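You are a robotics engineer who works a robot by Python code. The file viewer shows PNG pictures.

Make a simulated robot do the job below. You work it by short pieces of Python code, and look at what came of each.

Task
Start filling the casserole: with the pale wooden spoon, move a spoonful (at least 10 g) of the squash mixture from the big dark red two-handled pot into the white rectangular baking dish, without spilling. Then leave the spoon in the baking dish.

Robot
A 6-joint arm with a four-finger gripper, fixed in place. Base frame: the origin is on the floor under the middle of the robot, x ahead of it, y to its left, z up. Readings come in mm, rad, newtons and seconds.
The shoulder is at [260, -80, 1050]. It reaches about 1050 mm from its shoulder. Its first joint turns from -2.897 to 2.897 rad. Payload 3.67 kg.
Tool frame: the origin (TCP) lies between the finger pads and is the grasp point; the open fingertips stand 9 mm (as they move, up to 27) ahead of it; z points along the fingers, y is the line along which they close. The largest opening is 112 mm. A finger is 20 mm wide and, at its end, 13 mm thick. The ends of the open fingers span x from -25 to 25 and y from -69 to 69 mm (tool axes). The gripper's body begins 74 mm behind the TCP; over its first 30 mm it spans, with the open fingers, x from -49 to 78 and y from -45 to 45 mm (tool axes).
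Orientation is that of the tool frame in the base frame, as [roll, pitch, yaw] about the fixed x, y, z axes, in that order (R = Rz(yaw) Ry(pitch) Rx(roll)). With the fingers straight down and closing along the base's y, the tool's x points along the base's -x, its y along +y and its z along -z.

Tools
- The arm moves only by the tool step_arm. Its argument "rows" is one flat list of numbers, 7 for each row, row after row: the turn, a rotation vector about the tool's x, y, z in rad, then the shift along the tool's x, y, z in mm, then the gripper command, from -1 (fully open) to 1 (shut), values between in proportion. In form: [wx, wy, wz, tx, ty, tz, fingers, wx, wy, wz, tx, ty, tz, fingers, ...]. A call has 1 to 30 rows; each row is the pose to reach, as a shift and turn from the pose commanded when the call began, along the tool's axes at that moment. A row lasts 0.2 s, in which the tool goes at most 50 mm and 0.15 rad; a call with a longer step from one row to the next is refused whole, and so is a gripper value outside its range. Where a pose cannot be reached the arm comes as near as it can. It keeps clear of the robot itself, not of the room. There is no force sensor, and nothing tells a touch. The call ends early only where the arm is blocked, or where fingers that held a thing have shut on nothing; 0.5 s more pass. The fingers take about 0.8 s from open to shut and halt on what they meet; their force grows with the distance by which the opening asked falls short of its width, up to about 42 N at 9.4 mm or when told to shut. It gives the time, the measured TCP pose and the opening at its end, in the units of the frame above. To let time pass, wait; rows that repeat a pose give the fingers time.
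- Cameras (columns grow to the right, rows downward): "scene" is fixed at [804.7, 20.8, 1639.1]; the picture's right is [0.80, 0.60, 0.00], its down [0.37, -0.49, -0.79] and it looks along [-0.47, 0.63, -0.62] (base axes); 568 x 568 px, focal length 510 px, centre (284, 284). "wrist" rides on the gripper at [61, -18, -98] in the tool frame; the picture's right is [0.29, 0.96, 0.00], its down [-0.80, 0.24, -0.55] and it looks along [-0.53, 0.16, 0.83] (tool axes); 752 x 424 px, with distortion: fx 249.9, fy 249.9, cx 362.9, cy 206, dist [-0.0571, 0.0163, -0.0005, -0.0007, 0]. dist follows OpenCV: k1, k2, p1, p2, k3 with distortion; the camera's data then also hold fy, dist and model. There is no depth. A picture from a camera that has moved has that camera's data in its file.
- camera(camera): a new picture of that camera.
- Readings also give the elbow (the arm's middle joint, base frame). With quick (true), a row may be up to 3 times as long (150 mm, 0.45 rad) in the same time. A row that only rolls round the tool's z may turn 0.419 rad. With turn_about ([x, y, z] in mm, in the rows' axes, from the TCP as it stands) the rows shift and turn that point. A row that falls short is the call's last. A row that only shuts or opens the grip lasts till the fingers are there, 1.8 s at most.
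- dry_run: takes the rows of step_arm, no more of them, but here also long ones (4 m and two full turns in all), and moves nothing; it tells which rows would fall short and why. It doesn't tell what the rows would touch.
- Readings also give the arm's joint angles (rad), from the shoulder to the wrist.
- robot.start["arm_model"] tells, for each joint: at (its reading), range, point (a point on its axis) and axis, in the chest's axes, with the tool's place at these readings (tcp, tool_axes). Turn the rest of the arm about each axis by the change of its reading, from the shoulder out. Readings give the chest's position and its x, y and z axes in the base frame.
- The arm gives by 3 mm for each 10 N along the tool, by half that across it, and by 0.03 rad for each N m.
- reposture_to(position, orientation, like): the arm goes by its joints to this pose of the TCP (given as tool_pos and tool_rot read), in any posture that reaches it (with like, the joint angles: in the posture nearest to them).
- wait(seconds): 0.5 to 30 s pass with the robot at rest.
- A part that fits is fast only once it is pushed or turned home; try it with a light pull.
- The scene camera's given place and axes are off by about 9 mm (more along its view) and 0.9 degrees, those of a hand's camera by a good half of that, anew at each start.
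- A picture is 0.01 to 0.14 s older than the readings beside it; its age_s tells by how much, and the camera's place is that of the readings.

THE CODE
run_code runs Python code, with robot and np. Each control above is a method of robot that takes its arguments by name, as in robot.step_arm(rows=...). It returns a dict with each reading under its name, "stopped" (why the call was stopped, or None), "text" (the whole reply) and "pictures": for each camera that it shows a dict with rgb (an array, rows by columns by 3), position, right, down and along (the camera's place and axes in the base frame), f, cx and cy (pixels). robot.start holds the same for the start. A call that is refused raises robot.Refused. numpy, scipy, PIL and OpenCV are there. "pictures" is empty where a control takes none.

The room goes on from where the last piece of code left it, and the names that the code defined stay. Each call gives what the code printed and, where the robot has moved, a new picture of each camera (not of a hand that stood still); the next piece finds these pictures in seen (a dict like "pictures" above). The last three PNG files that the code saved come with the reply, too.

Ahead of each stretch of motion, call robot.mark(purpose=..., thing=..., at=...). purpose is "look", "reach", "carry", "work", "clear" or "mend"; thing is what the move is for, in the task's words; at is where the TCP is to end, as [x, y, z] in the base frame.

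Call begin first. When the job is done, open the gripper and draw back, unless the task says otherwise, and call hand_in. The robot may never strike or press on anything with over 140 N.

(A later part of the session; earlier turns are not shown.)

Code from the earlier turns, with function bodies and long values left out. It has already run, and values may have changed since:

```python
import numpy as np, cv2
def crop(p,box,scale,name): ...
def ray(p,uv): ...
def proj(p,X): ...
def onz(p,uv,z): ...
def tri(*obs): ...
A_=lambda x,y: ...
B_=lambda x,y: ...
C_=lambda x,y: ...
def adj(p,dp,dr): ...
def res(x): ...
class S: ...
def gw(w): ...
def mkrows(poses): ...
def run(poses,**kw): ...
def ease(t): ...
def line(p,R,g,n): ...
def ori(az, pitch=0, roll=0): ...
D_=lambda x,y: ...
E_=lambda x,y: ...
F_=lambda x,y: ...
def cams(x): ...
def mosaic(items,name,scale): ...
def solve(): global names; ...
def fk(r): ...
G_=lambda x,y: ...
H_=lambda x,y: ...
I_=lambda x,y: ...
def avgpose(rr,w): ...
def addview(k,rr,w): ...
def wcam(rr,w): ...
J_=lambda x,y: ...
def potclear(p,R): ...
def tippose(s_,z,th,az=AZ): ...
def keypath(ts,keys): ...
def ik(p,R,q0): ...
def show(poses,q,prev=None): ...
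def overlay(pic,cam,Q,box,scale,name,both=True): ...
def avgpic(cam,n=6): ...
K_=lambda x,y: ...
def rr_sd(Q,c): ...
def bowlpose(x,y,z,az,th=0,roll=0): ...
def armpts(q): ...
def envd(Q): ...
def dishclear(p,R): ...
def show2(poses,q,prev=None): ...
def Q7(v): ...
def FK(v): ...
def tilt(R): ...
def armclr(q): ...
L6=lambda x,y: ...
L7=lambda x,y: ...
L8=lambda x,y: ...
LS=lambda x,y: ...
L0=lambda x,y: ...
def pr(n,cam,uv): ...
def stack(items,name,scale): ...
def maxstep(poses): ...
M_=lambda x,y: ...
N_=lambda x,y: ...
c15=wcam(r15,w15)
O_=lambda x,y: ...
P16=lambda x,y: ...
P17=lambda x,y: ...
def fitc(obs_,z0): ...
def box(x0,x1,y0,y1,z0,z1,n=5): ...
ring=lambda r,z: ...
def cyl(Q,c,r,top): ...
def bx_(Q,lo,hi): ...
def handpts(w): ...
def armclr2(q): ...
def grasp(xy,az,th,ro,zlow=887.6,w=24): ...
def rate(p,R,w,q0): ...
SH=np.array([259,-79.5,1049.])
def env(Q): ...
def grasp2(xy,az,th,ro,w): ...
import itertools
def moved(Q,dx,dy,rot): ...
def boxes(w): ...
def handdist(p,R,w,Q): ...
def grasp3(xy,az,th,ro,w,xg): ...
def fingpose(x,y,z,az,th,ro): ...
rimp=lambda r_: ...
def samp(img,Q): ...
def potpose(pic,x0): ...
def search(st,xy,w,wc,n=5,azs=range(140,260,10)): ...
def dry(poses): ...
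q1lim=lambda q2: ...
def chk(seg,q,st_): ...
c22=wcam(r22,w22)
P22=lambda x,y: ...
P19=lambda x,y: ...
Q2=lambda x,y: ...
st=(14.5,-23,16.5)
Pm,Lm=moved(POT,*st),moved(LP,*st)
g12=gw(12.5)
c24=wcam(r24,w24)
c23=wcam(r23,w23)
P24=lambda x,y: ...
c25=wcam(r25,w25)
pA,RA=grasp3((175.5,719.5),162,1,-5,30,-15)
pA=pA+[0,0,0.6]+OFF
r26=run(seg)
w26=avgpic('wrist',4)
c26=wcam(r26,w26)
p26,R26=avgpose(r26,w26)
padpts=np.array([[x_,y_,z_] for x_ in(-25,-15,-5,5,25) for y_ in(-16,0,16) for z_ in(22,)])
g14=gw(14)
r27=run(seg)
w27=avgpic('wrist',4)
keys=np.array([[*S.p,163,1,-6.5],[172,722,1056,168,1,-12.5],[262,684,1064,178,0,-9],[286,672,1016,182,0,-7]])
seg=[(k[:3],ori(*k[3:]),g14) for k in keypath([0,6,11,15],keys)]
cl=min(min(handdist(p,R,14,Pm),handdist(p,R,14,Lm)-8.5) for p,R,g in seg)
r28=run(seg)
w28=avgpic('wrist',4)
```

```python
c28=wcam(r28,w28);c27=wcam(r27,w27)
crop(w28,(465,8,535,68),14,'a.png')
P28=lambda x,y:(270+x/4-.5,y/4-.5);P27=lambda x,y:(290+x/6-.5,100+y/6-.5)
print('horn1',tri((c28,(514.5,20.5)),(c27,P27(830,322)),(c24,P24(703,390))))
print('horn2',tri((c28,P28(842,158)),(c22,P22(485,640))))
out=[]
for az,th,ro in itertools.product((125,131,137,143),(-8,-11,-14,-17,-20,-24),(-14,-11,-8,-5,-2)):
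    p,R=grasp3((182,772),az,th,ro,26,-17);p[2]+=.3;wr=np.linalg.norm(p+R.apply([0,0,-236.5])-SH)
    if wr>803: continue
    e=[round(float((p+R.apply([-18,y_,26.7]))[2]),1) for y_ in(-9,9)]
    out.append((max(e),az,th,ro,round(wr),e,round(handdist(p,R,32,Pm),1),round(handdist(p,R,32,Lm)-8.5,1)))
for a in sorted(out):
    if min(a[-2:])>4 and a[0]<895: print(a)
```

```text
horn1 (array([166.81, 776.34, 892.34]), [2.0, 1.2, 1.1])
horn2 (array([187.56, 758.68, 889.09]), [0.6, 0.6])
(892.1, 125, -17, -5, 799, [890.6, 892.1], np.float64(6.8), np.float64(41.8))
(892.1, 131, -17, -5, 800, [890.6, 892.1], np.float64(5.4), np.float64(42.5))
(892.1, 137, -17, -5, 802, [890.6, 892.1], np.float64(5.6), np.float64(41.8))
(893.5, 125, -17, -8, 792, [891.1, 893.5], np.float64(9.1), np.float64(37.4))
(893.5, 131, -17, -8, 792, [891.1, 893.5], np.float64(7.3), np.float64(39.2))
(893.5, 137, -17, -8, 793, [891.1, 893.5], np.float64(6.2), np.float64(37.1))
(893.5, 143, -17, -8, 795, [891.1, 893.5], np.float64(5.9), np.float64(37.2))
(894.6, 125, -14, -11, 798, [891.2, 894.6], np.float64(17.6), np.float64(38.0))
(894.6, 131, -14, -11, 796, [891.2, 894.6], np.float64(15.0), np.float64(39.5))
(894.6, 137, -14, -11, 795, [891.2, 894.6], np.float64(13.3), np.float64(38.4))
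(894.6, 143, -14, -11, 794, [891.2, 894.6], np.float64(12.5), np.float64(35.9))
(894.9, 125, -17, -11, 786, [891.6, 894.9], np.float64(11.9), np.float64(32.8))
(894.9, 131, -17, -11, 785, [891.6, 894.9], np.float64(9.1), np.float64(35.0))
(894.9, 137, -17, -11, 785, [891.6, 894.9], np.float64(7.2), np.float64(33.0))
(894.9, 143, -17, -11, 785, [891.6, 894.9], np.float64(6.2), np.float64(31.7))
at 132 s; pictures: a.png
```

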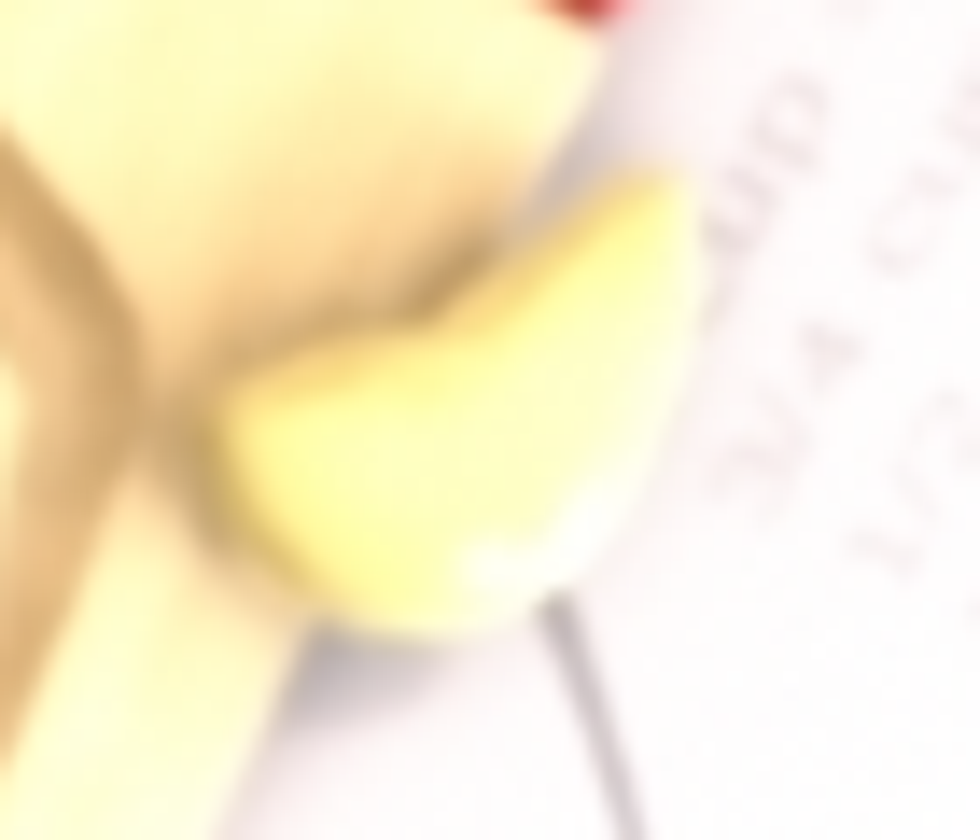

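```python
pB,RB=grasp3((181.5,773.5),131,-16.5,-6,28,-19);pB=pB+[0,0,0.0]+[0,0.8,-1.3]
keys=np.array([[*S.p,182,0,-7],[262,690,1064,172,-4,-9],[180,735,1050,148,-14,-12],[*(pB+[-3,-6,36]),133,-16.5,-7.5],[*(pB+[0,0,13]),131,-16.5,-6.5]])
seg=[(k[:3],ori(*k[3:]),gw(32)) for k in keypath([0,4,9,15,18],keys)]
chk(seg,r28['joint angles'],st);print(pB,ik(pB,RB,r27['joint angles']),handdist(pB,RB,32,Pm),dry(seg+[(pB,RB,0)]))
```

```text
[ 284.  674. 1024.] [-1.63  0.85  0.    0.94  0.    1.23  1.61] 0.0 body 0.205 pot 26 hdl 61 oth 169 arm 193 low 993.2
[ 278.  678. 1040.] [-1.64  0.85  0.    0.89  0.01  1.26  1.66] 0.0 body 0.202 pot 22 hdl 57 oth 175 arm 210 low 1009.1
[ 271.  684. 1056.] [-1.64  0.86  0.    0.84  0.02  1.3   1.72] 0.0 body 0.198 pot 30 hdl 55 oth 181 arm 226 low 1024.7
[ 262.  690. 1064.] [-1.65  0.87  0.    0.8   0.03  1.31  1.79] 0.0 body 0.193 pot 32 hdl 53 oth 181 arm 232 low 1031.4
[ 248.  697. 1063.] [-1.66  0.88  0.    0.78  0.05  1.29  1.87] 0.0 body 0.183 pot 28 hdl 47 oth 173 arm 229 low 1029.7
[ 229.  706. 1061.] [-1.68  0.89  0.    0.77  0.06  1.26  1.99] 0.0 body 0.164 pot 23 hdl 46 oth 162 arm 224 low 1026.6
[ 207.  716. 1058.] [-1.71  0.9   0.    0.76  0.06  1.22  2.11] 0.0 body 0.142 pot 16 hdl 44 oth 152 arm 218 low 1022.4
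[ 189.  726. 1054.] [-1.73  0.91  0.    0.75  0.05  1.18  2.23] 0.0 body 0.125 pot 29 hdl 43 oth 144 arm 211 low 1017.7
[ 180.  735. 1050.] [-1.74  0.93  0.    0.73  0.04  1.16  2.32] 0.0 body 0.121 pot 39 hdl 48 oth 137 arm 204 low 1012.8
[ 177.  743. 1041.] [-1.75  0.96  0.    0.7   0.03  1.16  2.38] 0.0 body 0.130 pot 42 hdl 49 oth 127 arm 194 low 1003.9
[ 174.  751. 1026.] [-1.75  1.    0.    0.66  0.03  1.16  2.44] 0.0 body 0.145 pot 44 hdl 49 oth 112 arm 178 low 988.9
[ 172.  759. 1007.] [-1.75  1.05  0.    0.61  0.03  1.16  2.49] 0.0 body 0.165 pot 42 hdl 51 oth 93 arm 160 low 970.3
[170. 766. 988.] [-1.75  1.09  0.    0.57  0.04  1.16  2.53] 0.0 body 0.187 pot 41 hdl 52 oth 74 arm 141 low 950.9
[169. 772. 970.] [-1.75  1.14  0.    0.52  0.04  1.17  2.56] 0.0 body 0.195 pot 31 hdl 50 oth 57 arm 123 low 933.4
[169. 776. 957.] [-1.75  1.18  0.    0.47  0.05  1.18  2.57] 0.0 body 0.201 pot 22 hdl 50 oth 45 arm 111 low 920.6
[170. 779. 946.] [-1.74  1.21  0.    0.43  0.05  1.19  2.59] 0.0 body 0.206 pot 17 hdl 50 oth 36 arm 101 low 910.4
[171. 781. 937.] [-1.74  1.24  0.    0.4   0.05  1.2   2.6 ] 0.0 body 0.212 pot 15 hdl 49 oth 28 arm 93 low 901.7
[172. 782. 934.] [-1.74  1.25  0.    0.38  0.05  1.2   2.6 ] 0.0 body 0.214 pot 14 hdl 49 oth 25 arm 89 low 898.0
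every row is in reach (np.float64(23.814056715078998), 0.10844930413624022)
[171.94 781.71 920.67] (array([-1.74,  1.26,  0.  ,  0.39,  0.06,  1.19,  2.59]), np.float64(4.3274721404007884e-26)) 10.155312037465029 every row is in reach
at 135 s; pictures: scene, wrist
```

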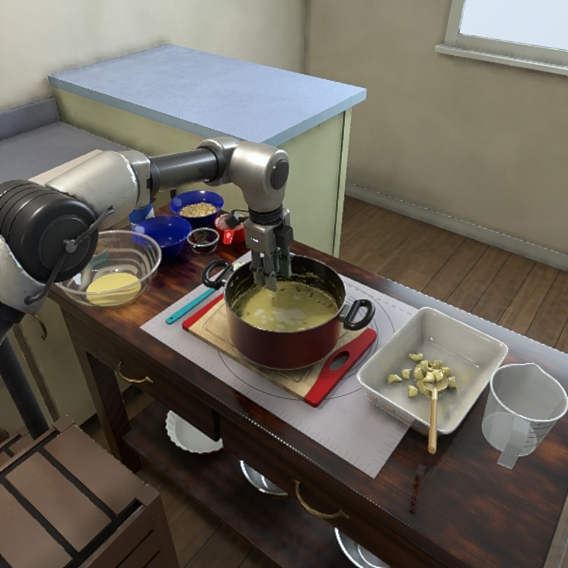

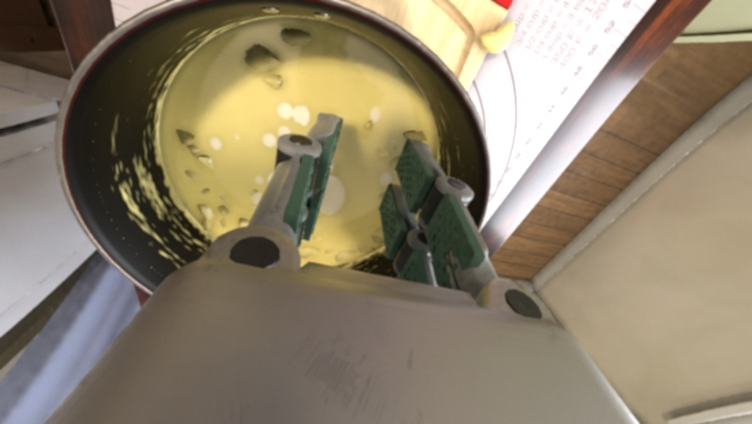

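```python
pB,RB=grasp3((181.5,773.5),131,-17.3,-6,28,-19);pB=pB+[0,0.8,-1.3]
keys=np.array([[*S.p,182,0,-7],[262,690,1064,172,-4,-9],[180,735,1050,148,-14,-12],[*(pB+[-3,-4,36]),133,-17.3,-7.5],[*pB,131,-17.3,-6]])
seg=[(k[:3],ori(*k[3:]),gw(32)) for k in keypath([0,4,9,15,21],keys)]
cl=min(min(handdist(p,R,32,Pm),handdist(p,R,32,Lm)-8.5) for p,R,g in seg);print(cl,maxstep(seg),ik(pB,RB,r27['joint angles']));assert cl>5 and dry(seg).startswith('every')
robot.mark(purpose='mend',thing='fallen chunk of squash mixture at the board edge',at=[float(v) for v in pB])
r29=run(seg)
w29=avgpic('wrist',4);c29=wcam(r29,w29);p29,R29=avgpose(r29,w29);print(p29)
overlay(w29,c29,p29+R29.apply(padpts),(290,100,450,250),6,'a.png',False)
```

```text
8.466948414064694 (np.float64(23.81071852154371), 0.10813963417231595) (array([-1.74,  1.23,  0.  ,  0.45,  0.07,  1.15,  2.59]), np.float64(7.275048069316129e-23))
t: 142.0
tool_pos: [170.8, 779.6, 922.3]
tool_rot: [3.04, -0.298, 2.289]
width: 31.9
joint angles: [-1.737, 1.213, 0.0, 0.48, 0.073, 1.138, 2.583]
elbow: [191.3, 325.6, 1159.1]
joints allow a turn about the tool's z of: [0.349, -5.585]
chest position: [259.8, 1.5, 1048.1]
chest axes: [[1.0, 0.0, -0.0009], [0.0, 1.0, -0.0019], [0.0009, 0.0019, 1.0]]
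stopped None
err [-1.39 -1.83  1.42] [-0.28 -0.02  0.2 ]
[170.57 778.93 922.52]
at 142 s; pictures: scene, wrist, a.png
```

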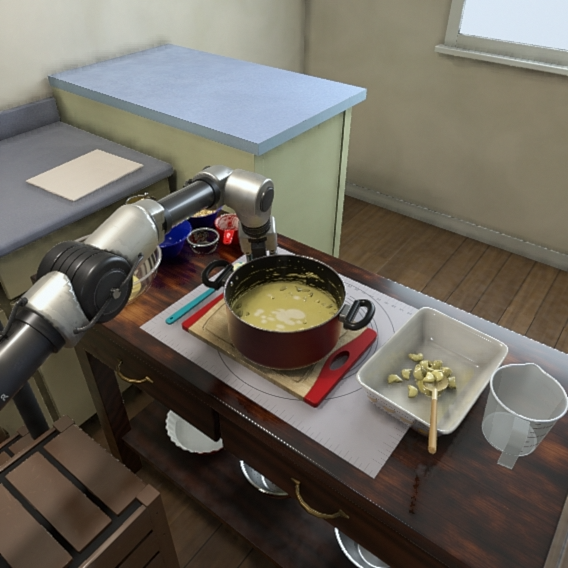

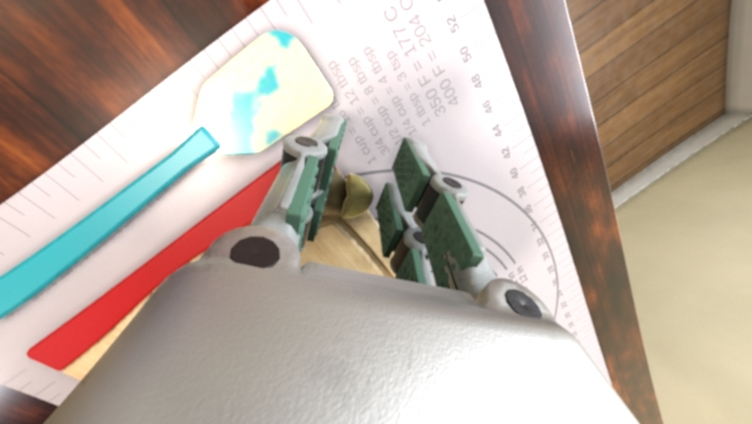

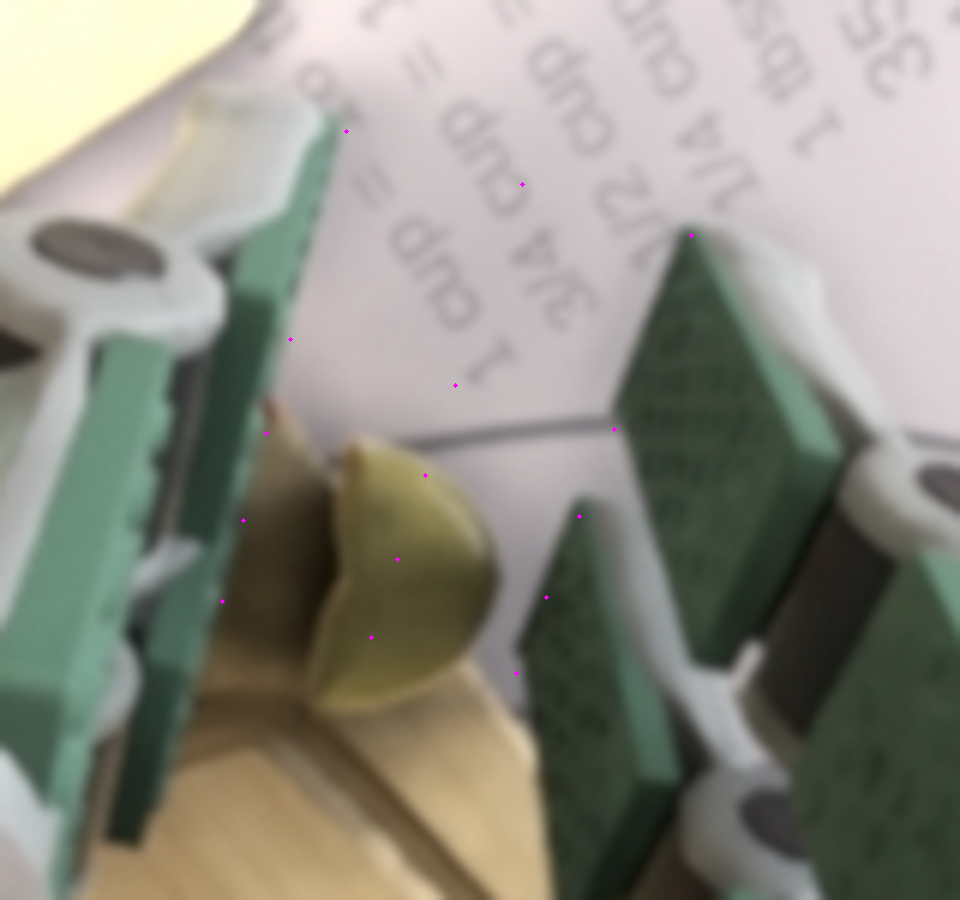

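```python
keys=np.array([[181.5,773.5,131,-17.3,-6,-19],[168,741,138,-7,-5.5,-17]])
def gp(k):
    p,R=grasp3(k[:2],k[2],k[3],k[4],22,k[5]);return p+[0,0.8,-1.0],R
seg=[(pB,RB,gw(21))]+[(*gp(k),gw(21)) for k in keypath([0,7],keys)]
cl=min(min(handdist(p,R,32,Pm),handdist(p,R,32,Lm)-8.5) for p,R,g in seg);print(cl,maxstep(seg),ik(*seg[-1][:2],r27['joint angles']));assert cl>5 and dry(seg).startswith('every')
robot.mark(purpose='mend',thing='fallen chunk of squash mixture at the board edge',at=[float(v) for v in seg[-1][0]])
r30=run(seg)
w30=avgpic('wrist',4);c30=wcam(r30,w30);p30,R30=avgpose(r30,w30);print(p30)
overlay(w30,c30,p30+R30.apply(padpts),(290,100,450,250),6,'a.png',False)
```

```text
8.466948414064694 (np.float64(7.620220187684374), 0.046514605731169605) (array([-1.78,  1.28,  0.  ,  0.34, -0.01,  1.36,  2.52]), np.float64(3.439874356016695e-26))
t: 147.1
tool_pos: [156.1, 749.1, 919.1]
tool_rot: [3.042, -0.125, 2.406]
width: 21.2
joint angles: [-1.784, 1.241, 0.0, 0.422, -0.01, 1.318, 2.527]
elbow: [171.9, 327.2, 1148.5]
joints allow a turn about the tool's z of: [0.349, -5.411]
chest position: [259.8, 1.6, 1048.1]
chest axes: [[1.0, 0.0, -0.0009], [0.0, 1.0, -0.002], [0.0009, 0.002, 1.0]]
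stopped None
err [ 0.05 -0.56  1.66] [ 0.26 -0.02 -0.17]
[155.09 747.76 919.15]
at 147 s; pictures: scene, wrist, a.png
```

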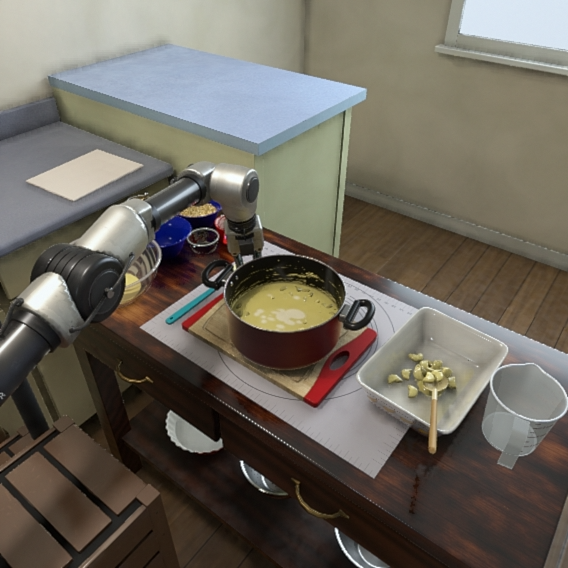

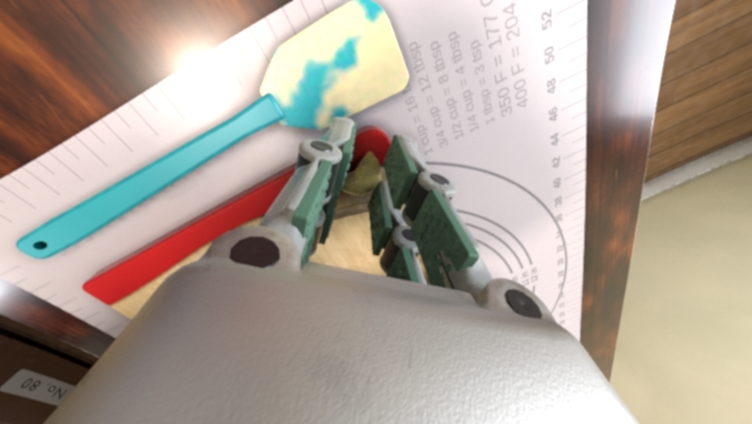

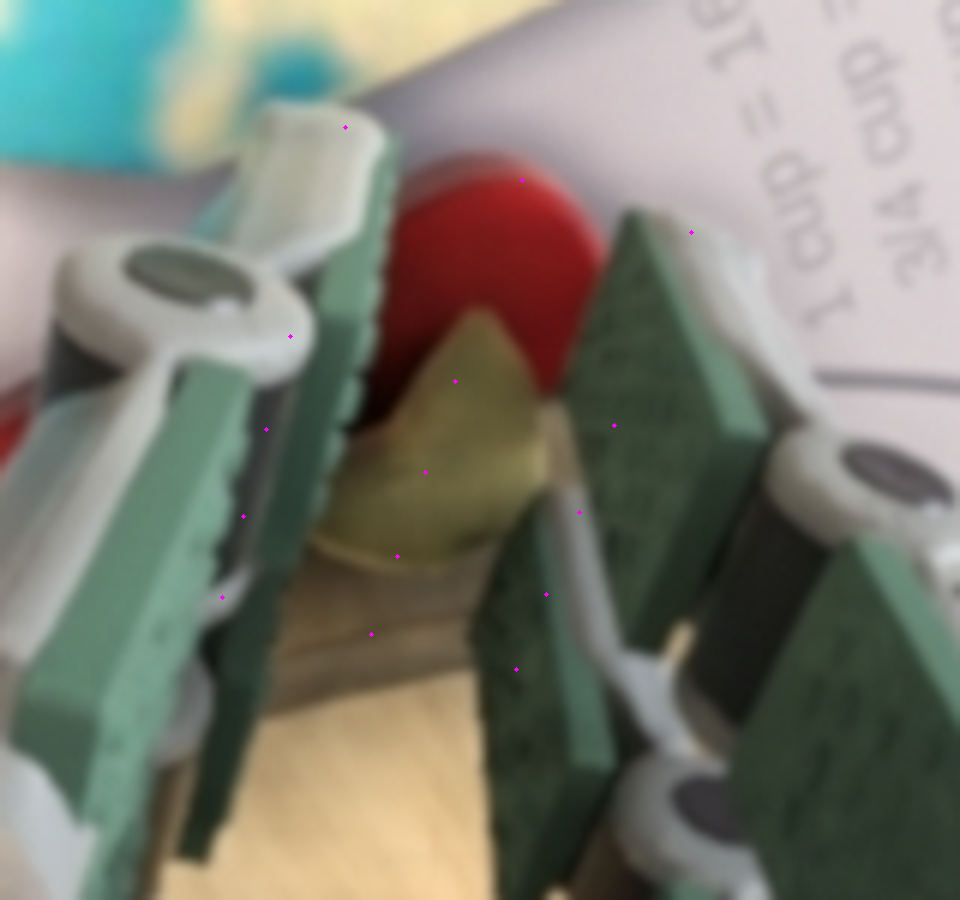

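```python
O=np.array([onz(c30,P27(*q),893) for q in((482,308),(530,375),(546,460),(510,540),(420,572),(312,545),(392,430))]);print(O,R30.inv().apply(O-p30))
ch=O[0,:2]-O[5,:2];azc=np.degrees(np.arctan2(ch[1],ch[0]));n_=np.array([ch[1],-ch[0]])/np.linalg.norm(ch);mid=(O[0,:2]+O[5,:2])/2
dd=(O[:,:2]-mid)@n_;print(azc,dd,(O[:,:2]-mid)@ch/np.linalg.norm(ch));cB=mid+n_*dd.max()/2;print(cB)
for az in(120,126):
  for th,ro,xg in((-11,-4,-16),(-10,-5,-16),(-4,-5,14),(-5,-3,14)):
    p,R=grasp3(cB,az,th,ro,22,xg);q,c=ik(p,R,r27['joint angles'])
    print(az,th,ro,xg,p.round(),q,'%.1f'%c,round(handdist(p,R,30,Pm),1),round(handdist(p,R,30,Lm)-8.5,1),[round(float((p+R.apply([xg,y_,26.7]))[2]),1) for y_ in(-9,9)])
```

```text
[[147.33 759.93 893.  ]
 [155.71 761.25 893.  ]
 [164.71 758.96 893.  ]
 [171.   751.95 893.  ]
 [169.6  742.11 893.  ]
 [161.29 733.83 893.  ]
 [154.19 746.67 893.  ]] [[ 10.56   1.04  27.92]
 [  5.27   7.68  27.92]
 [ -2.88  12.1   27.33]
 [-12.17  11.24  26.08]
 [-17.69   3.11  24.57]
 [-17.09  -8.55  23.47]
 [ -3.31  -3.98  25.67]]
118.13334857978076 [-0.    8.01 14.87 17.11 11.23 -0.   -0.2 ] [ 14.8   12.02   5.75  -3.39 -11.41 -14.8   -0.12]
[161.86 750.91]
120 -11 -4 -16 [155. 760. 919.] [-1.78  1.27  0.    0.37 -0.01  1.3   2.84] 0.0 24.8 31.2 [889.7, 890.9]
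120 -10 -5 -16 [154. 760. 919.] [-1.79  1.31  0.    0.28 -0.03  1.35  2.85] 0.0 27.7 32.9 [889.6, 891.2]
120 -4 -5 14 [168. 736. 917.] [-1.79  1.26  0.    0.4  -0.06  1.39  2.85] 0.0 13.6 15.9 [890.8, 892.4]
120 -5 -3 14 [169. 737. 917.] [-1.77  1.26  0.    0.4  -0.02  1.39  2.83] 0.0 9.7 15.7 [891.2, 892.2]
126 -11 -4 -16 [154. 759. 919.] [-1.78  1.27  0.    0.37  0.01  1.3   2.72] 0.0 22.7 30.7 [889.7, 890.9]
126 -10 -5 -16 [153. 759. 919.] [-1.78  1.3   0.    0.31 -0.01  1.34  2.74] 0.0 25.5 31.7 [889.6, 891.2]
126 -4 -5 14 [169. 737. 917.] [-1.78  1.25  0.    0.41 -0.05  1.38  2.73] 0.0 10.1 17.1 [890.8, 892.4]
126 -5 -3 14 [170. 737. 917.] [-1.77  1.26  0.    0.38 -0.01  1.39  2.72] 0.0 6.3 18.3 [891.2, 892.2]
at 147 s; pictures: none, as the robot has not moved
```

```python
pB,RB=grasp3((162.3,750.3),122,-11.5,-4.5,22,-16);pB=pB+[0.6,1.6,-1.2]
seg=[(S.p+[0,0,1],S.R,gw(34))]+[(p+[0,0,dz],R,gw(34)) for (p,R,g),dz in zip(line(pB,RB,0,4),(1.5,1.5,1.2,0.5))]
assert dry(seg).startswith('every')
robot.mark(purpose='mend',thing='fallen chunk of squash mixture on the board',at=[float(v) for v in pB])
r31=run(seg)
w31=avgpic('wrist',4);c31=wcam(r31,w31);p31,R31=avgpose(r31,w31);print(p31)
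overlay(w31,c31,p31+R31.apply(padpts),(290,100,450,250),6,'a.png',False)
```

```text
t: 151.2
tool_pos: [154.6, 759.2, 920.2]
tool_rot: [3.062, -0.195, 2.131]
width: 34.1
joint angles: [-1.782, 1.229, 0.0, 0.45, -0.01, 1.25, 2.803]
elbow: [174.2, 324.9, 1155.9]
joints allow a turn about the tool's z of: [0.175, -5.76]
chest position: [259.8, 1.6, 1048.1]
chest axes: [[1.0, 0.0, -0.0009], [0.0, 1.0, -0.002], [0.0009, 0.002, 1.0]]
stopped None
err [-0.86 -1.27  1.13] [-0.25 -0.22  0.09]
[154.1  758.58 920.98]
at 151 s; pictures: scene, wrist, a.png
```

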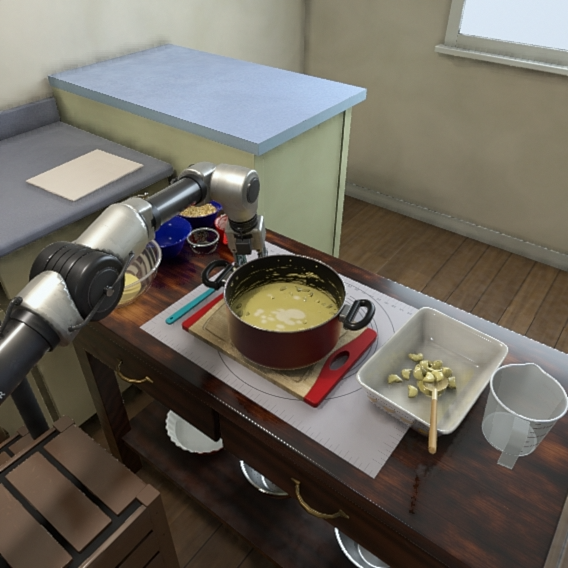

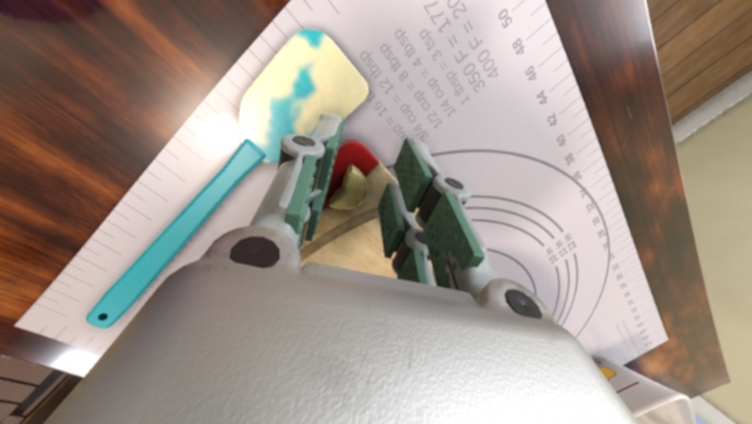

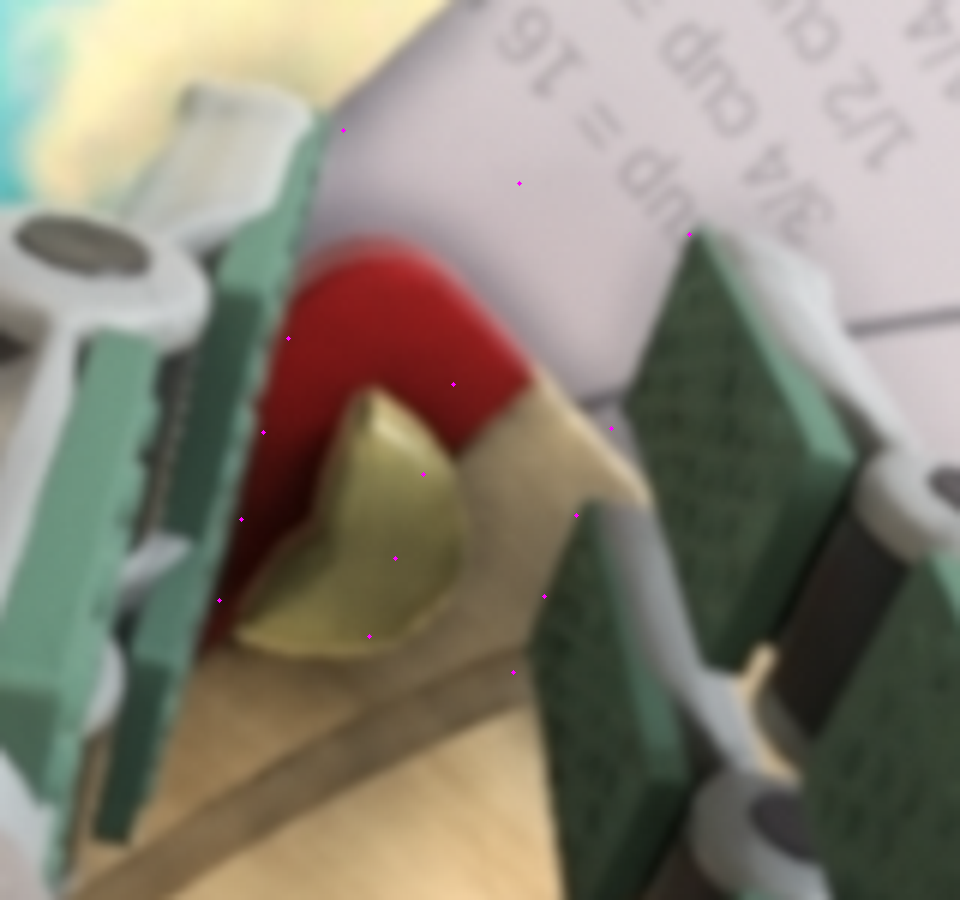

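```python
pc_=S.p+RB.apply([0.5,-2.5,0])+[0,0,-1.0]
seg=[(pc_,RB,gw(24)),(pc_,RB,g14)]
keys=np.array([[*pc_,122,-11.5,-4.5],[*(pc_+[3,-12,30]),123,-11.5,-5]])
seg+=[(k[:3],ori(*k[3:]),g14) for k in keypath([0,4],keys)]
robot.mark(purpose='mend',thing='put the fallen chunk back into the pot',at=[288,680,1016])
r32=run(seg)
w32=avgpic('wrist',4)
crop(w32,(290,100,450,250),6,'a.png')
```

```text
t: 153.2
tool_pos: [155.3, 749.1, 949.3]
tool_rot: [3.054, -0.196, 2.142]
width: 13.8
joint angles: [-1.785, 1.133, 0.0, 0.574, -0.016, 1.22, 2.798]
elbow: [176.0, 312.2, 1193.5]
joints allow a turn about the tool's z of: [0.175, -5.76]
chest position: [259.8, 1.5, 1048.1]
chest axes: [[1.0, 0.0, -0.0009], [0.0, 1.0, -0.0019], [0.0009, 0.0019, 1.0]]
stopped None
err [-0.77  1.5   1.32] [-0.22 -0.16 -0.28]
at 153 s; pictures: scene, wrist, a.png
```

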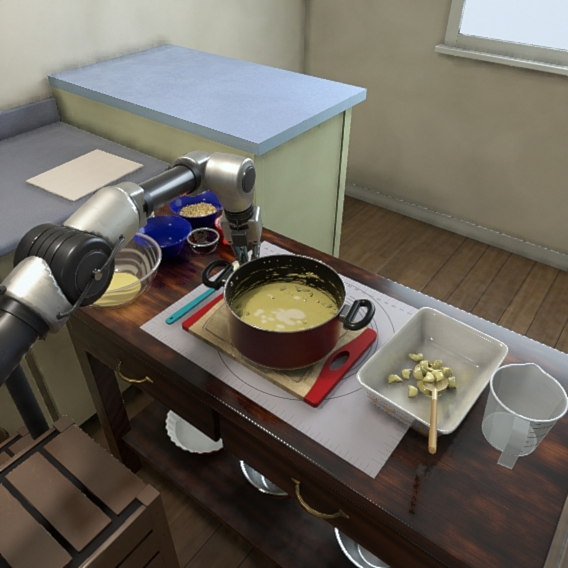

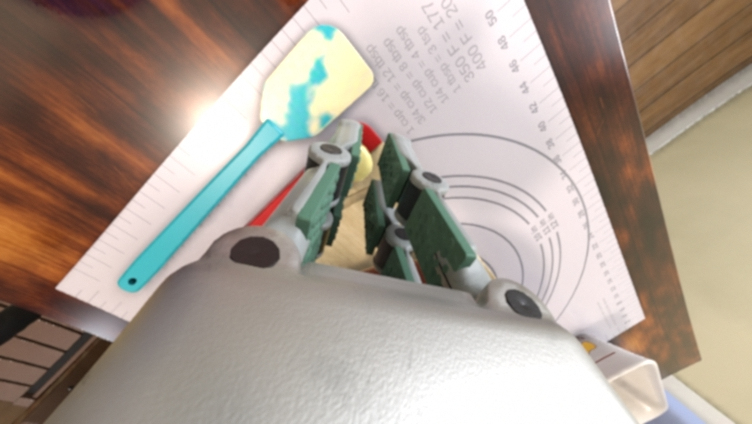

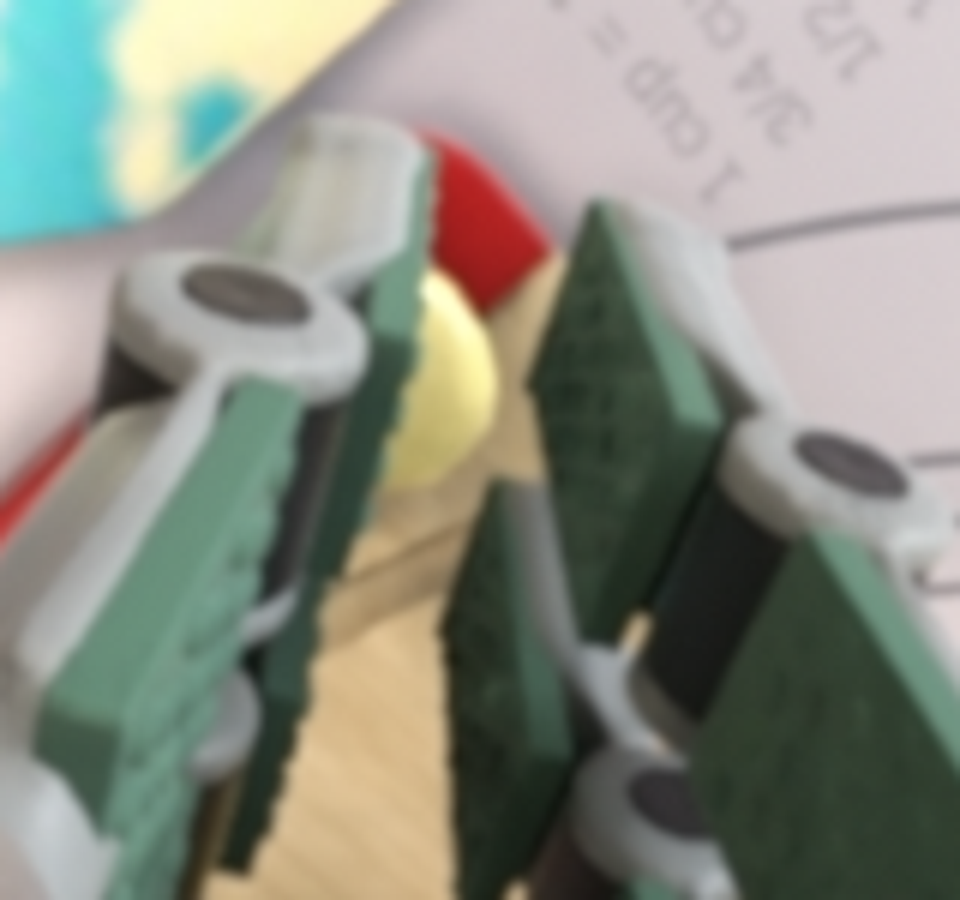

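```python
c32=wcam(r32,w32)
print(np.array([onz(c32,P27(*q),892.5) for q in((432,265),(475,315),(497,385),(465,455),(410,487))]))
print(np.array([onz(c31,P27(*q),892.5) for q in((372,386),(440,440),(468,530),(440,605),(360,656),(236,632))]))
print('corner',onz(c32,P27(556,252),887.2),onz(c31,P27(536,377),887.2),tri((c32,P27(556,252)),(c31,P27(536,377)),(c24,P24(722,323)),(c23,P24(820,417)),(c25,P24(752,401)),(c27,P27(786,262)),(c15,O_(722,186))))
for az,th,ro in((116,-16,0),(118,-16,0),(118,-15,-1),(120,-16,0)):
    p,R=grasp3((161,750),az,th,ro,18,-18.5);q,c=ik(p,R,r32['joint angles'])
    print(az,th,ro,p.round(),q,'%.1f'%c,round(handdist(p,R,30,Pm),1),round(handdist(p,R,30,Lm)-8.5,1),[round(float((p+R.apply([-18.5,y_,26.7]))[2]),1) for y_ in(-9,9)],dry([(p,R,0)]))
```

```text
[[150.08 760.73 892.5 ]
 [157.94 760.58 892.5 ]
 [166.18 756.96 892.5 ]
 [170.08 748.35 892.5 ]
 [168.4  740.73 892.5 ]]
[[147.52 760.76 892.5 ]
 [156.43 761.88 892.5 ]
 [165.72 757.43 892.5 ]
 [169.91 749.65 892.5 ]
 [168.12 739.58 892.5 ]
 [156.71 732.38 892.5 ]]
corner [160.43 772.69 887.2 ] [160.17 773.12 887.2 ] (array([161.39, 772.41, 885.15]), [0.5, 0.8, 0.7, 1.2, 0.2, 0.9, 0.9])
116 -16 0 [156. 760. 920.] [-1.76  1.16  0.    0.59  0.08  1.12  2.85] 0.0 15.1 24.8 [889.2, 889.2] every row is in reach
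118 -16 0 [156. 760. 920.] [-1.75  1.17  0.    0.57  0.09  1.13  2.81] 0.0 14.2 25.0 [889.2, 889.2] every row is in reach
118 -15 -1 [155. 760. 920.] [-1.76  1.18  0.    0.55  0.06  1.16  2.83] 0.0 17.3 26.3 [889.2, 889.5] every row is in reach
120 -16 0 [155. 760. 920.] [-1.75  1.17  0.    0.56  0.1   1.14  2.77] 0.0 13.3 25.4 [889.2, 889.2] every row is in reach
at 156 s; pictures: scene, wrist
```

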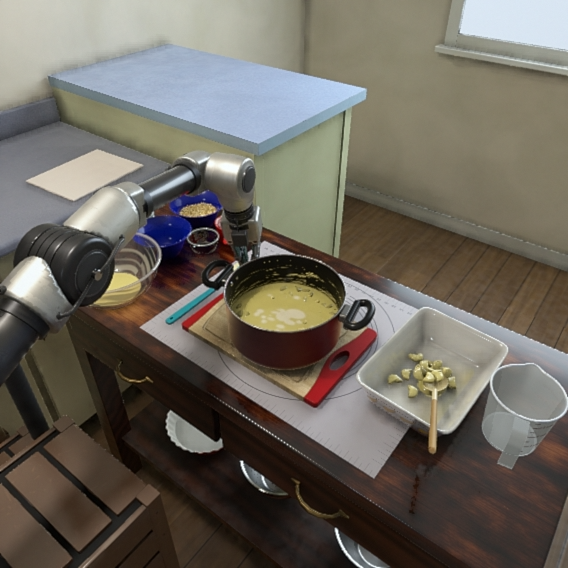

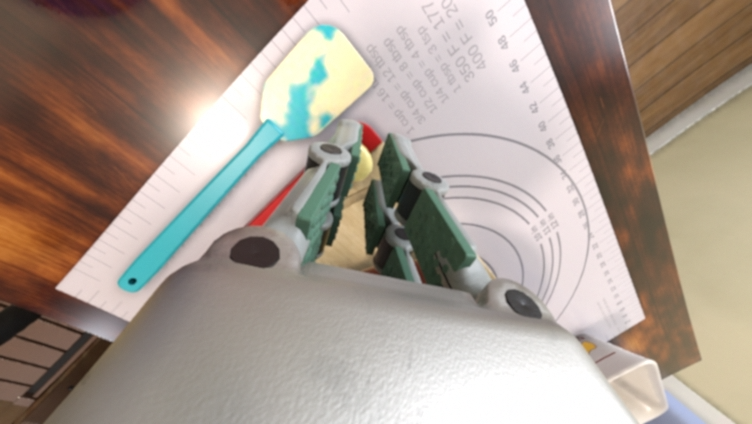

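```python
pB,RB=grasp3((160.8,750),117,-15,0,18,-18);pB=pB+[0.8,1.2,-3.6]
keys=np.array([[*S.p,123,-11.5,-5],[*(pB+[0,-1,19]),118,-14.7,-1],[*pB,117,-15,0]])
seg=[(k[:3],ori(*k[3:]),gw(33)) for k in keypath([0,4,8],keys)]
assert dry(seg).startswith('every')
robot.mark(purpose='mend',thing='grip the fallen chunk anew',at=[float(v) for v in pB])
r33=run(seg)
w33=avgpic('wrist',4);c33=wcam(r33,w33);p33,R33=avgpose(r33,w33);print(p33,(p33+R33.apply([-25,0,26.5])))
overlay(w33,c33,p33+R33.apply(padpts),(290,100,450,250),6,'a.png',False)
```

```text
t: 160.1
tool_pos: [156.1, 758.7, 919.6]
tool_rot: [3.137, -0.259, 2.047]
width: 33.2
joint angles: [-1.758, 1.182, 0.0, 0.543, 0.073, 1.164, 2.833]
elbow: [185.9, 321.1, 1173.0]
joints allow a turn about the tool's z of: [0.175, -5.76]
chest position: [259.8, 1.4, 1048.1]
chest axes: [[1.0, 0.0, -0.0009], [0.0, 1.0, -0.0018], [0.0009, 0.0018, 1.0]]
stopped None
err [-0.25 -2.8   3.54] [-0.03 -0.3   0.22]
[155.81 759.01 920.02] [163.89 743.66 887.99]
at 160 s; pictures: scene, wrist, a.png
```

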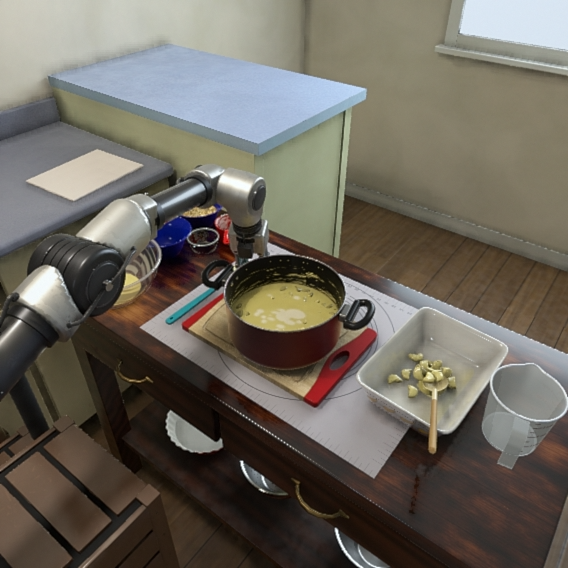

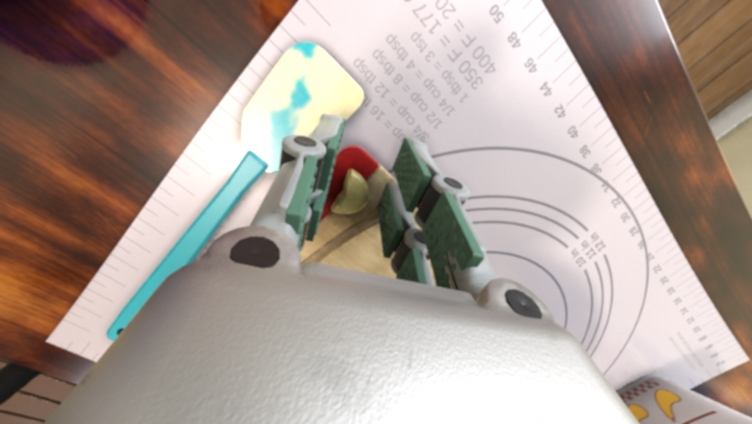

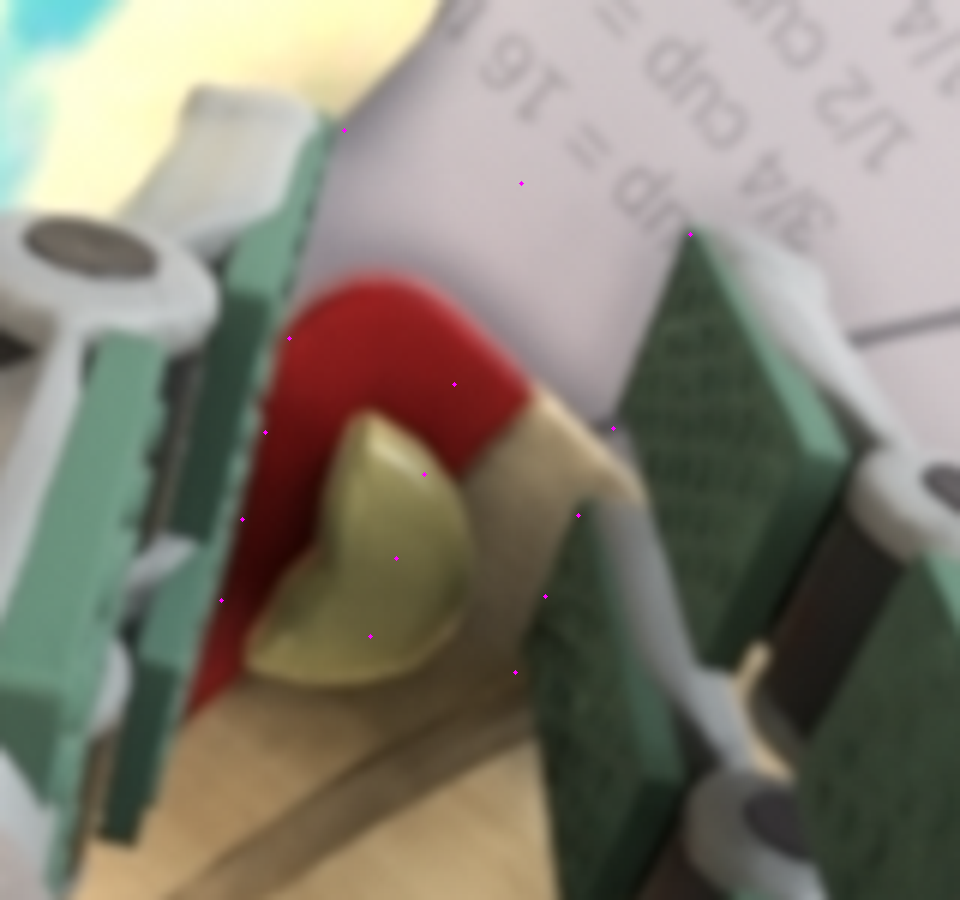

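```python
pc_=S.p+RB.apply([0.5,-2.5,0])+[0,0,-1.0]
seg=[(pc_,RB,gw(24)),(pc_,RB,g12)]
keys=np.array([[*pc_,117,-15,0],[*(pc_+[2,-10,32]),119,-14,-2]])
seg+=[(k[:3],ori(*k[3:]),g12) for k in keypath([0,4],keys)]
robot.mark(purpose='mend',thing='put the fallen chunk back into the pot',at=[288,680,1016])
r34=run(seg)
w34=avgpic('wrist',4)
crop(w34,(290,100,450,250),6,'a.png')
```

```text
t: 162.4
tool_pos: [156.9, 751.2, 949.1]
tool_rot: [3.108, -0.243, 2.079]
width: 12.9
joint angles: [-1.768, 1.114, 0.0, 0.607, 0.044, 1.176, 2.822]
elbow: [182.4, 310.5, 1200.6]
joints allow a turn about the tool's z of: [0.175, -5.76]
chest position: [259.8, 1.4, 1048.1]
chest axes: [[1.0, 0.0, -0.0009], [0.0, 1.0, -0.0018], [0.0009, 0.0018, 1.0]]
stopped None
err [1.   0.4  1.91] [-0.1   0.03  0.14]
at 162 s; pictures: scene, wrist, a.png
```

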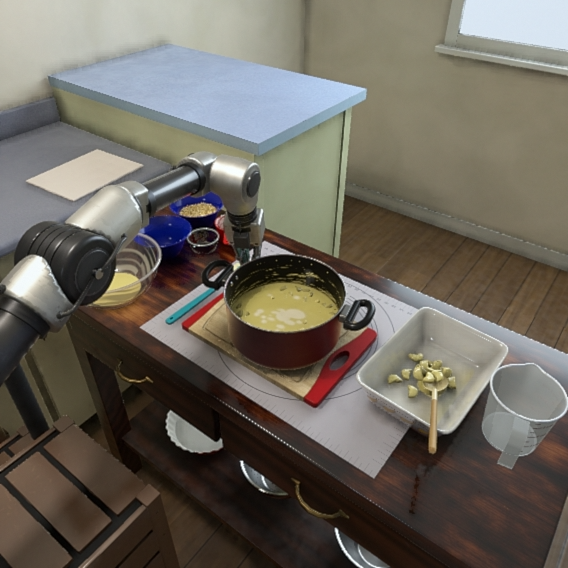

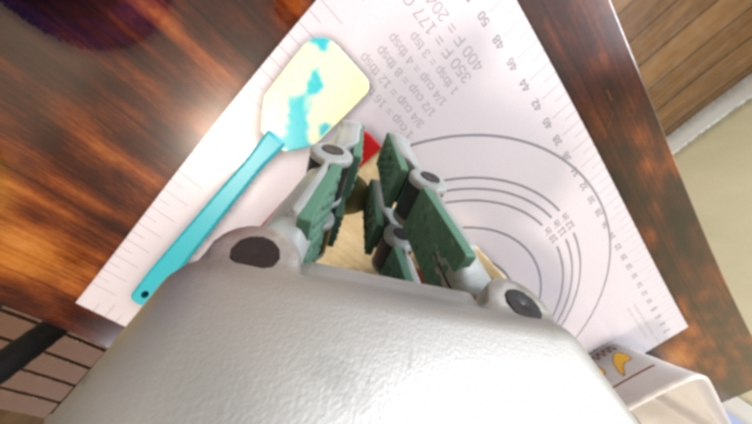

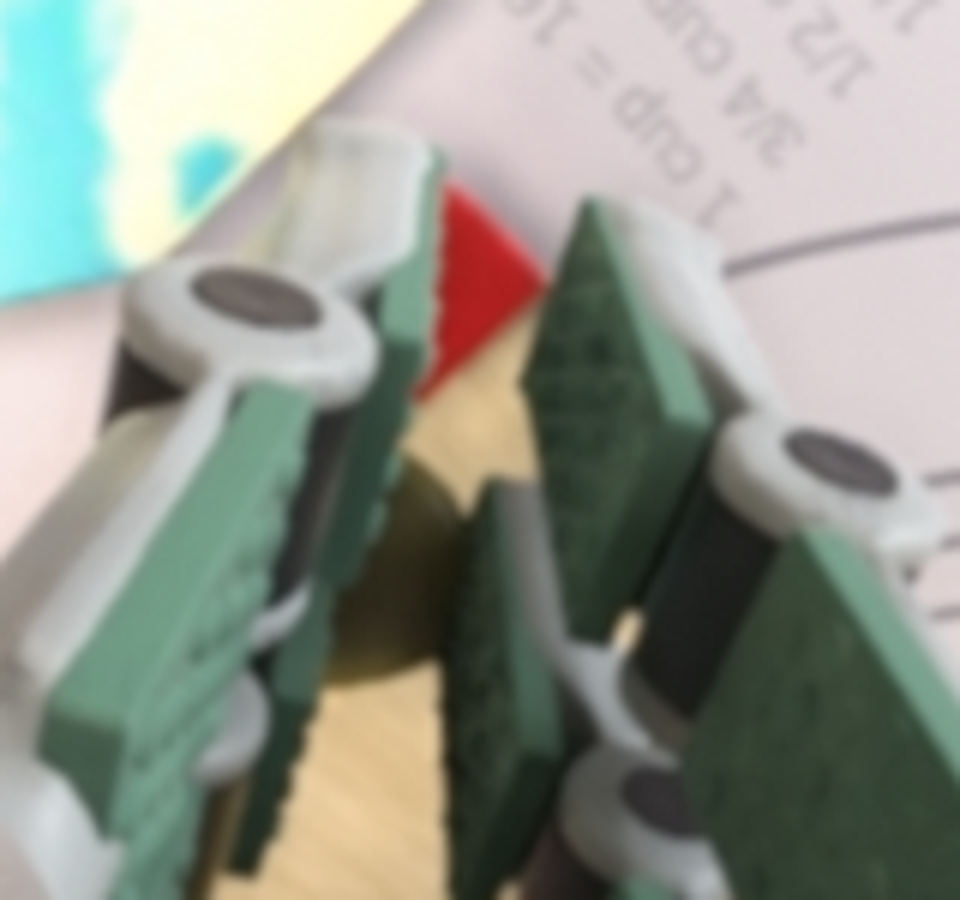

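```python
keys=np.array([[*S.p,119,-14,-2],[172,732,1060,122,-14,-6],[262,692,1068,126,-9,-5],[288,680,1018,128,-7,-4]])
seg=[(k[:3],ori(*k[3:]),g12) for k in keypath([0,6,11,15],keys)]
cl=min(min(handdist(p,R,14,Pm),handdist(p,R,14,Lm)-8.5) for p,R,g in seg);print(cl,maxstep(seg));assert cl>7 and dry(seg).startswith('every')
robot.mark(purpose='mend',thing='put the fallen chunk back into the pot',at=[288,680,1018])
r35=run(seg)
w35=robot.camera(camera='wrist')['pictures']['wrist']
r36=run([(S.p,S.R,gw(40))])
w36=avgpic('wrist',4)
mosaic([(w35,(280,90,460,260)),(w36,(280,90,460,260))],'a.png',4)
```

```text
24.722106217787235 (np.float64(27.23013588407179), 0.028599694110662825)
t: 168.7
tool_pos: [286.5, 678.5, 1019.3]
tool_rot: [3.076, -0.122, 2.234]
width: 12.9
joint angles: [-1.623, 0.852, 0.0, 0.939, 0.014, 1.211, 2.531]
elbow: [242.7, 266.3, 1296.2]
joints allow a turn about the tool's z of: [0.349, -5.411]
chest position: [260.0, 1.3, 1048.1]
chest axes: [[1.0, 0.0, -0.001], [0.0, 1.0, -0.0017], [0.001, 0.0017, 1.0]]
stopped None
err [-1.5 -1.5  1.3] [-0.16  0.18  0.03]
t: 169.7
tool_pos: [285.8, 678.5, 1019.6]
tool_rot: [3.077, -0.122, 2.234]
width: 39.7
joint angles: [-1.625, 0.855, 0.0, 0.932, 0.016, 1.216, 2.531]
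elbow: [242.6, 263.6, 1296.9]
joints allow a turn about the tool's z of: [0.349, -5.411]
chest position: [260.0, 1.3, 1048.1]
chest axes: [[1.0, 0.0, -0.001], [0.0, 1.0, -0.0017], [0.001, 0.0017, 1.0]]
stopped None
err [-2.2 -1.5  1.6] [-0.19  0.23  0.04]
at 170 s; pictures: scene, wrist, a.png
```

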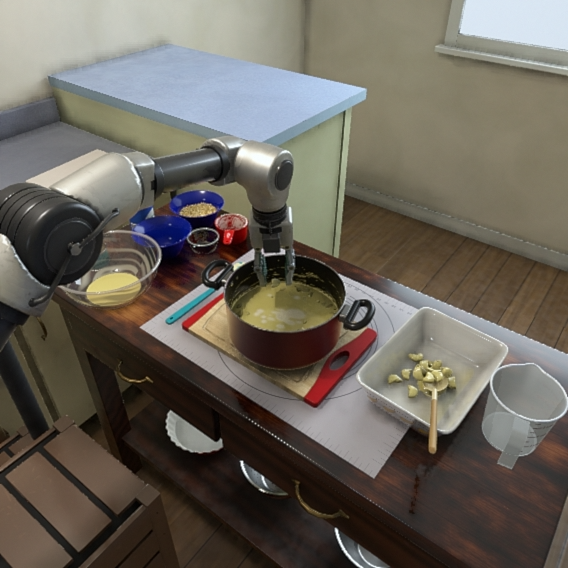

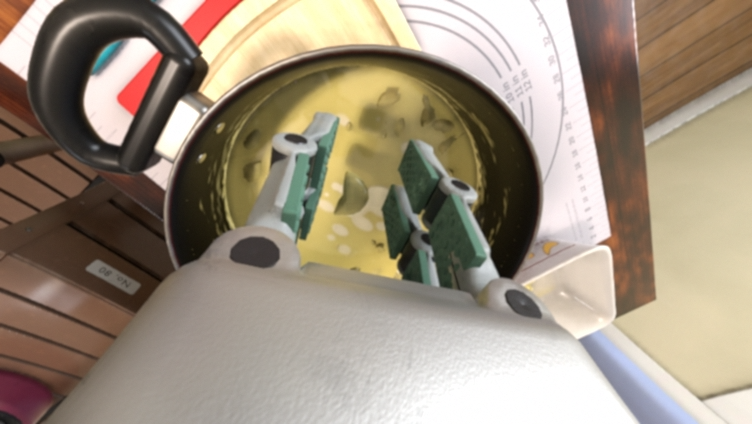

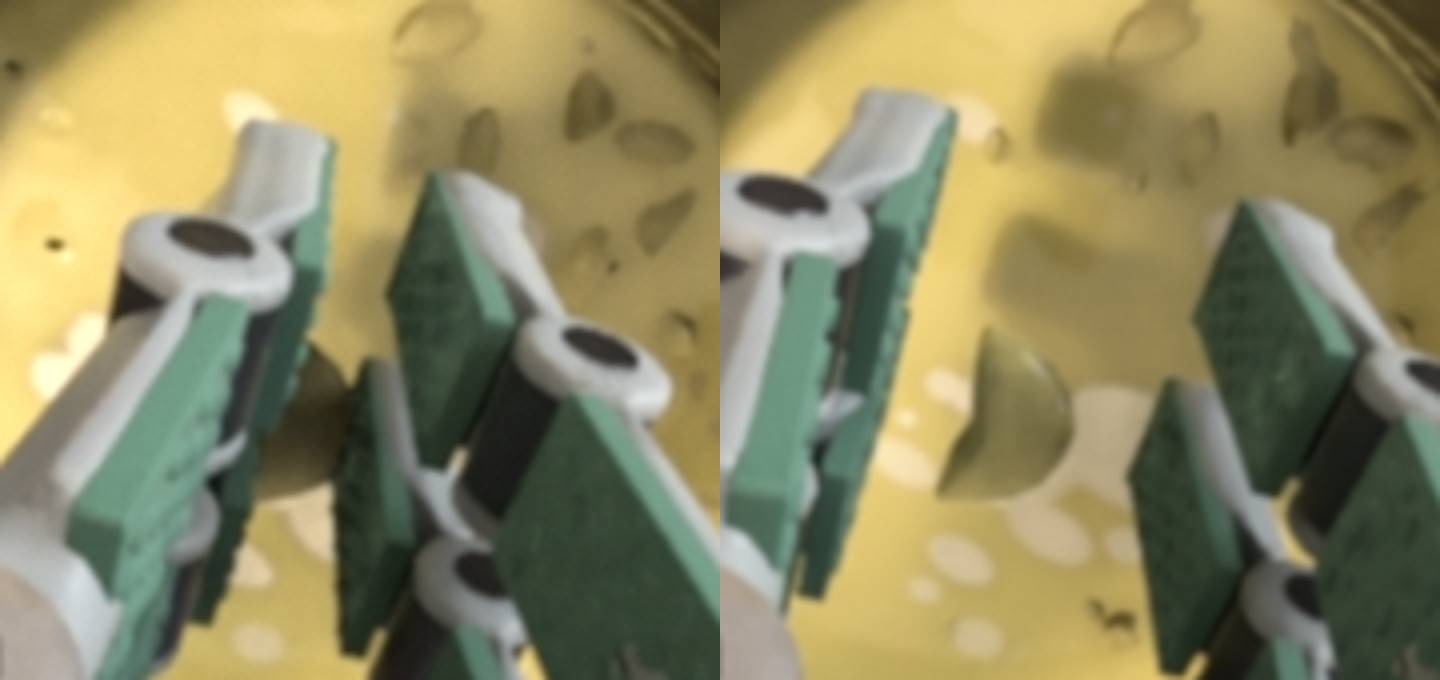

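```python
w36b=avgpic('wrist',4);s36=avgpic('scene',6)
mosaic([(w36,(280,90,460,260)),(w36b,(280,90,460,260))],'a.png',4)
crop(s36,(235,235,325,325),10,'b.png')
```

```text
at 173 s; pictures: a.png, b.png
```

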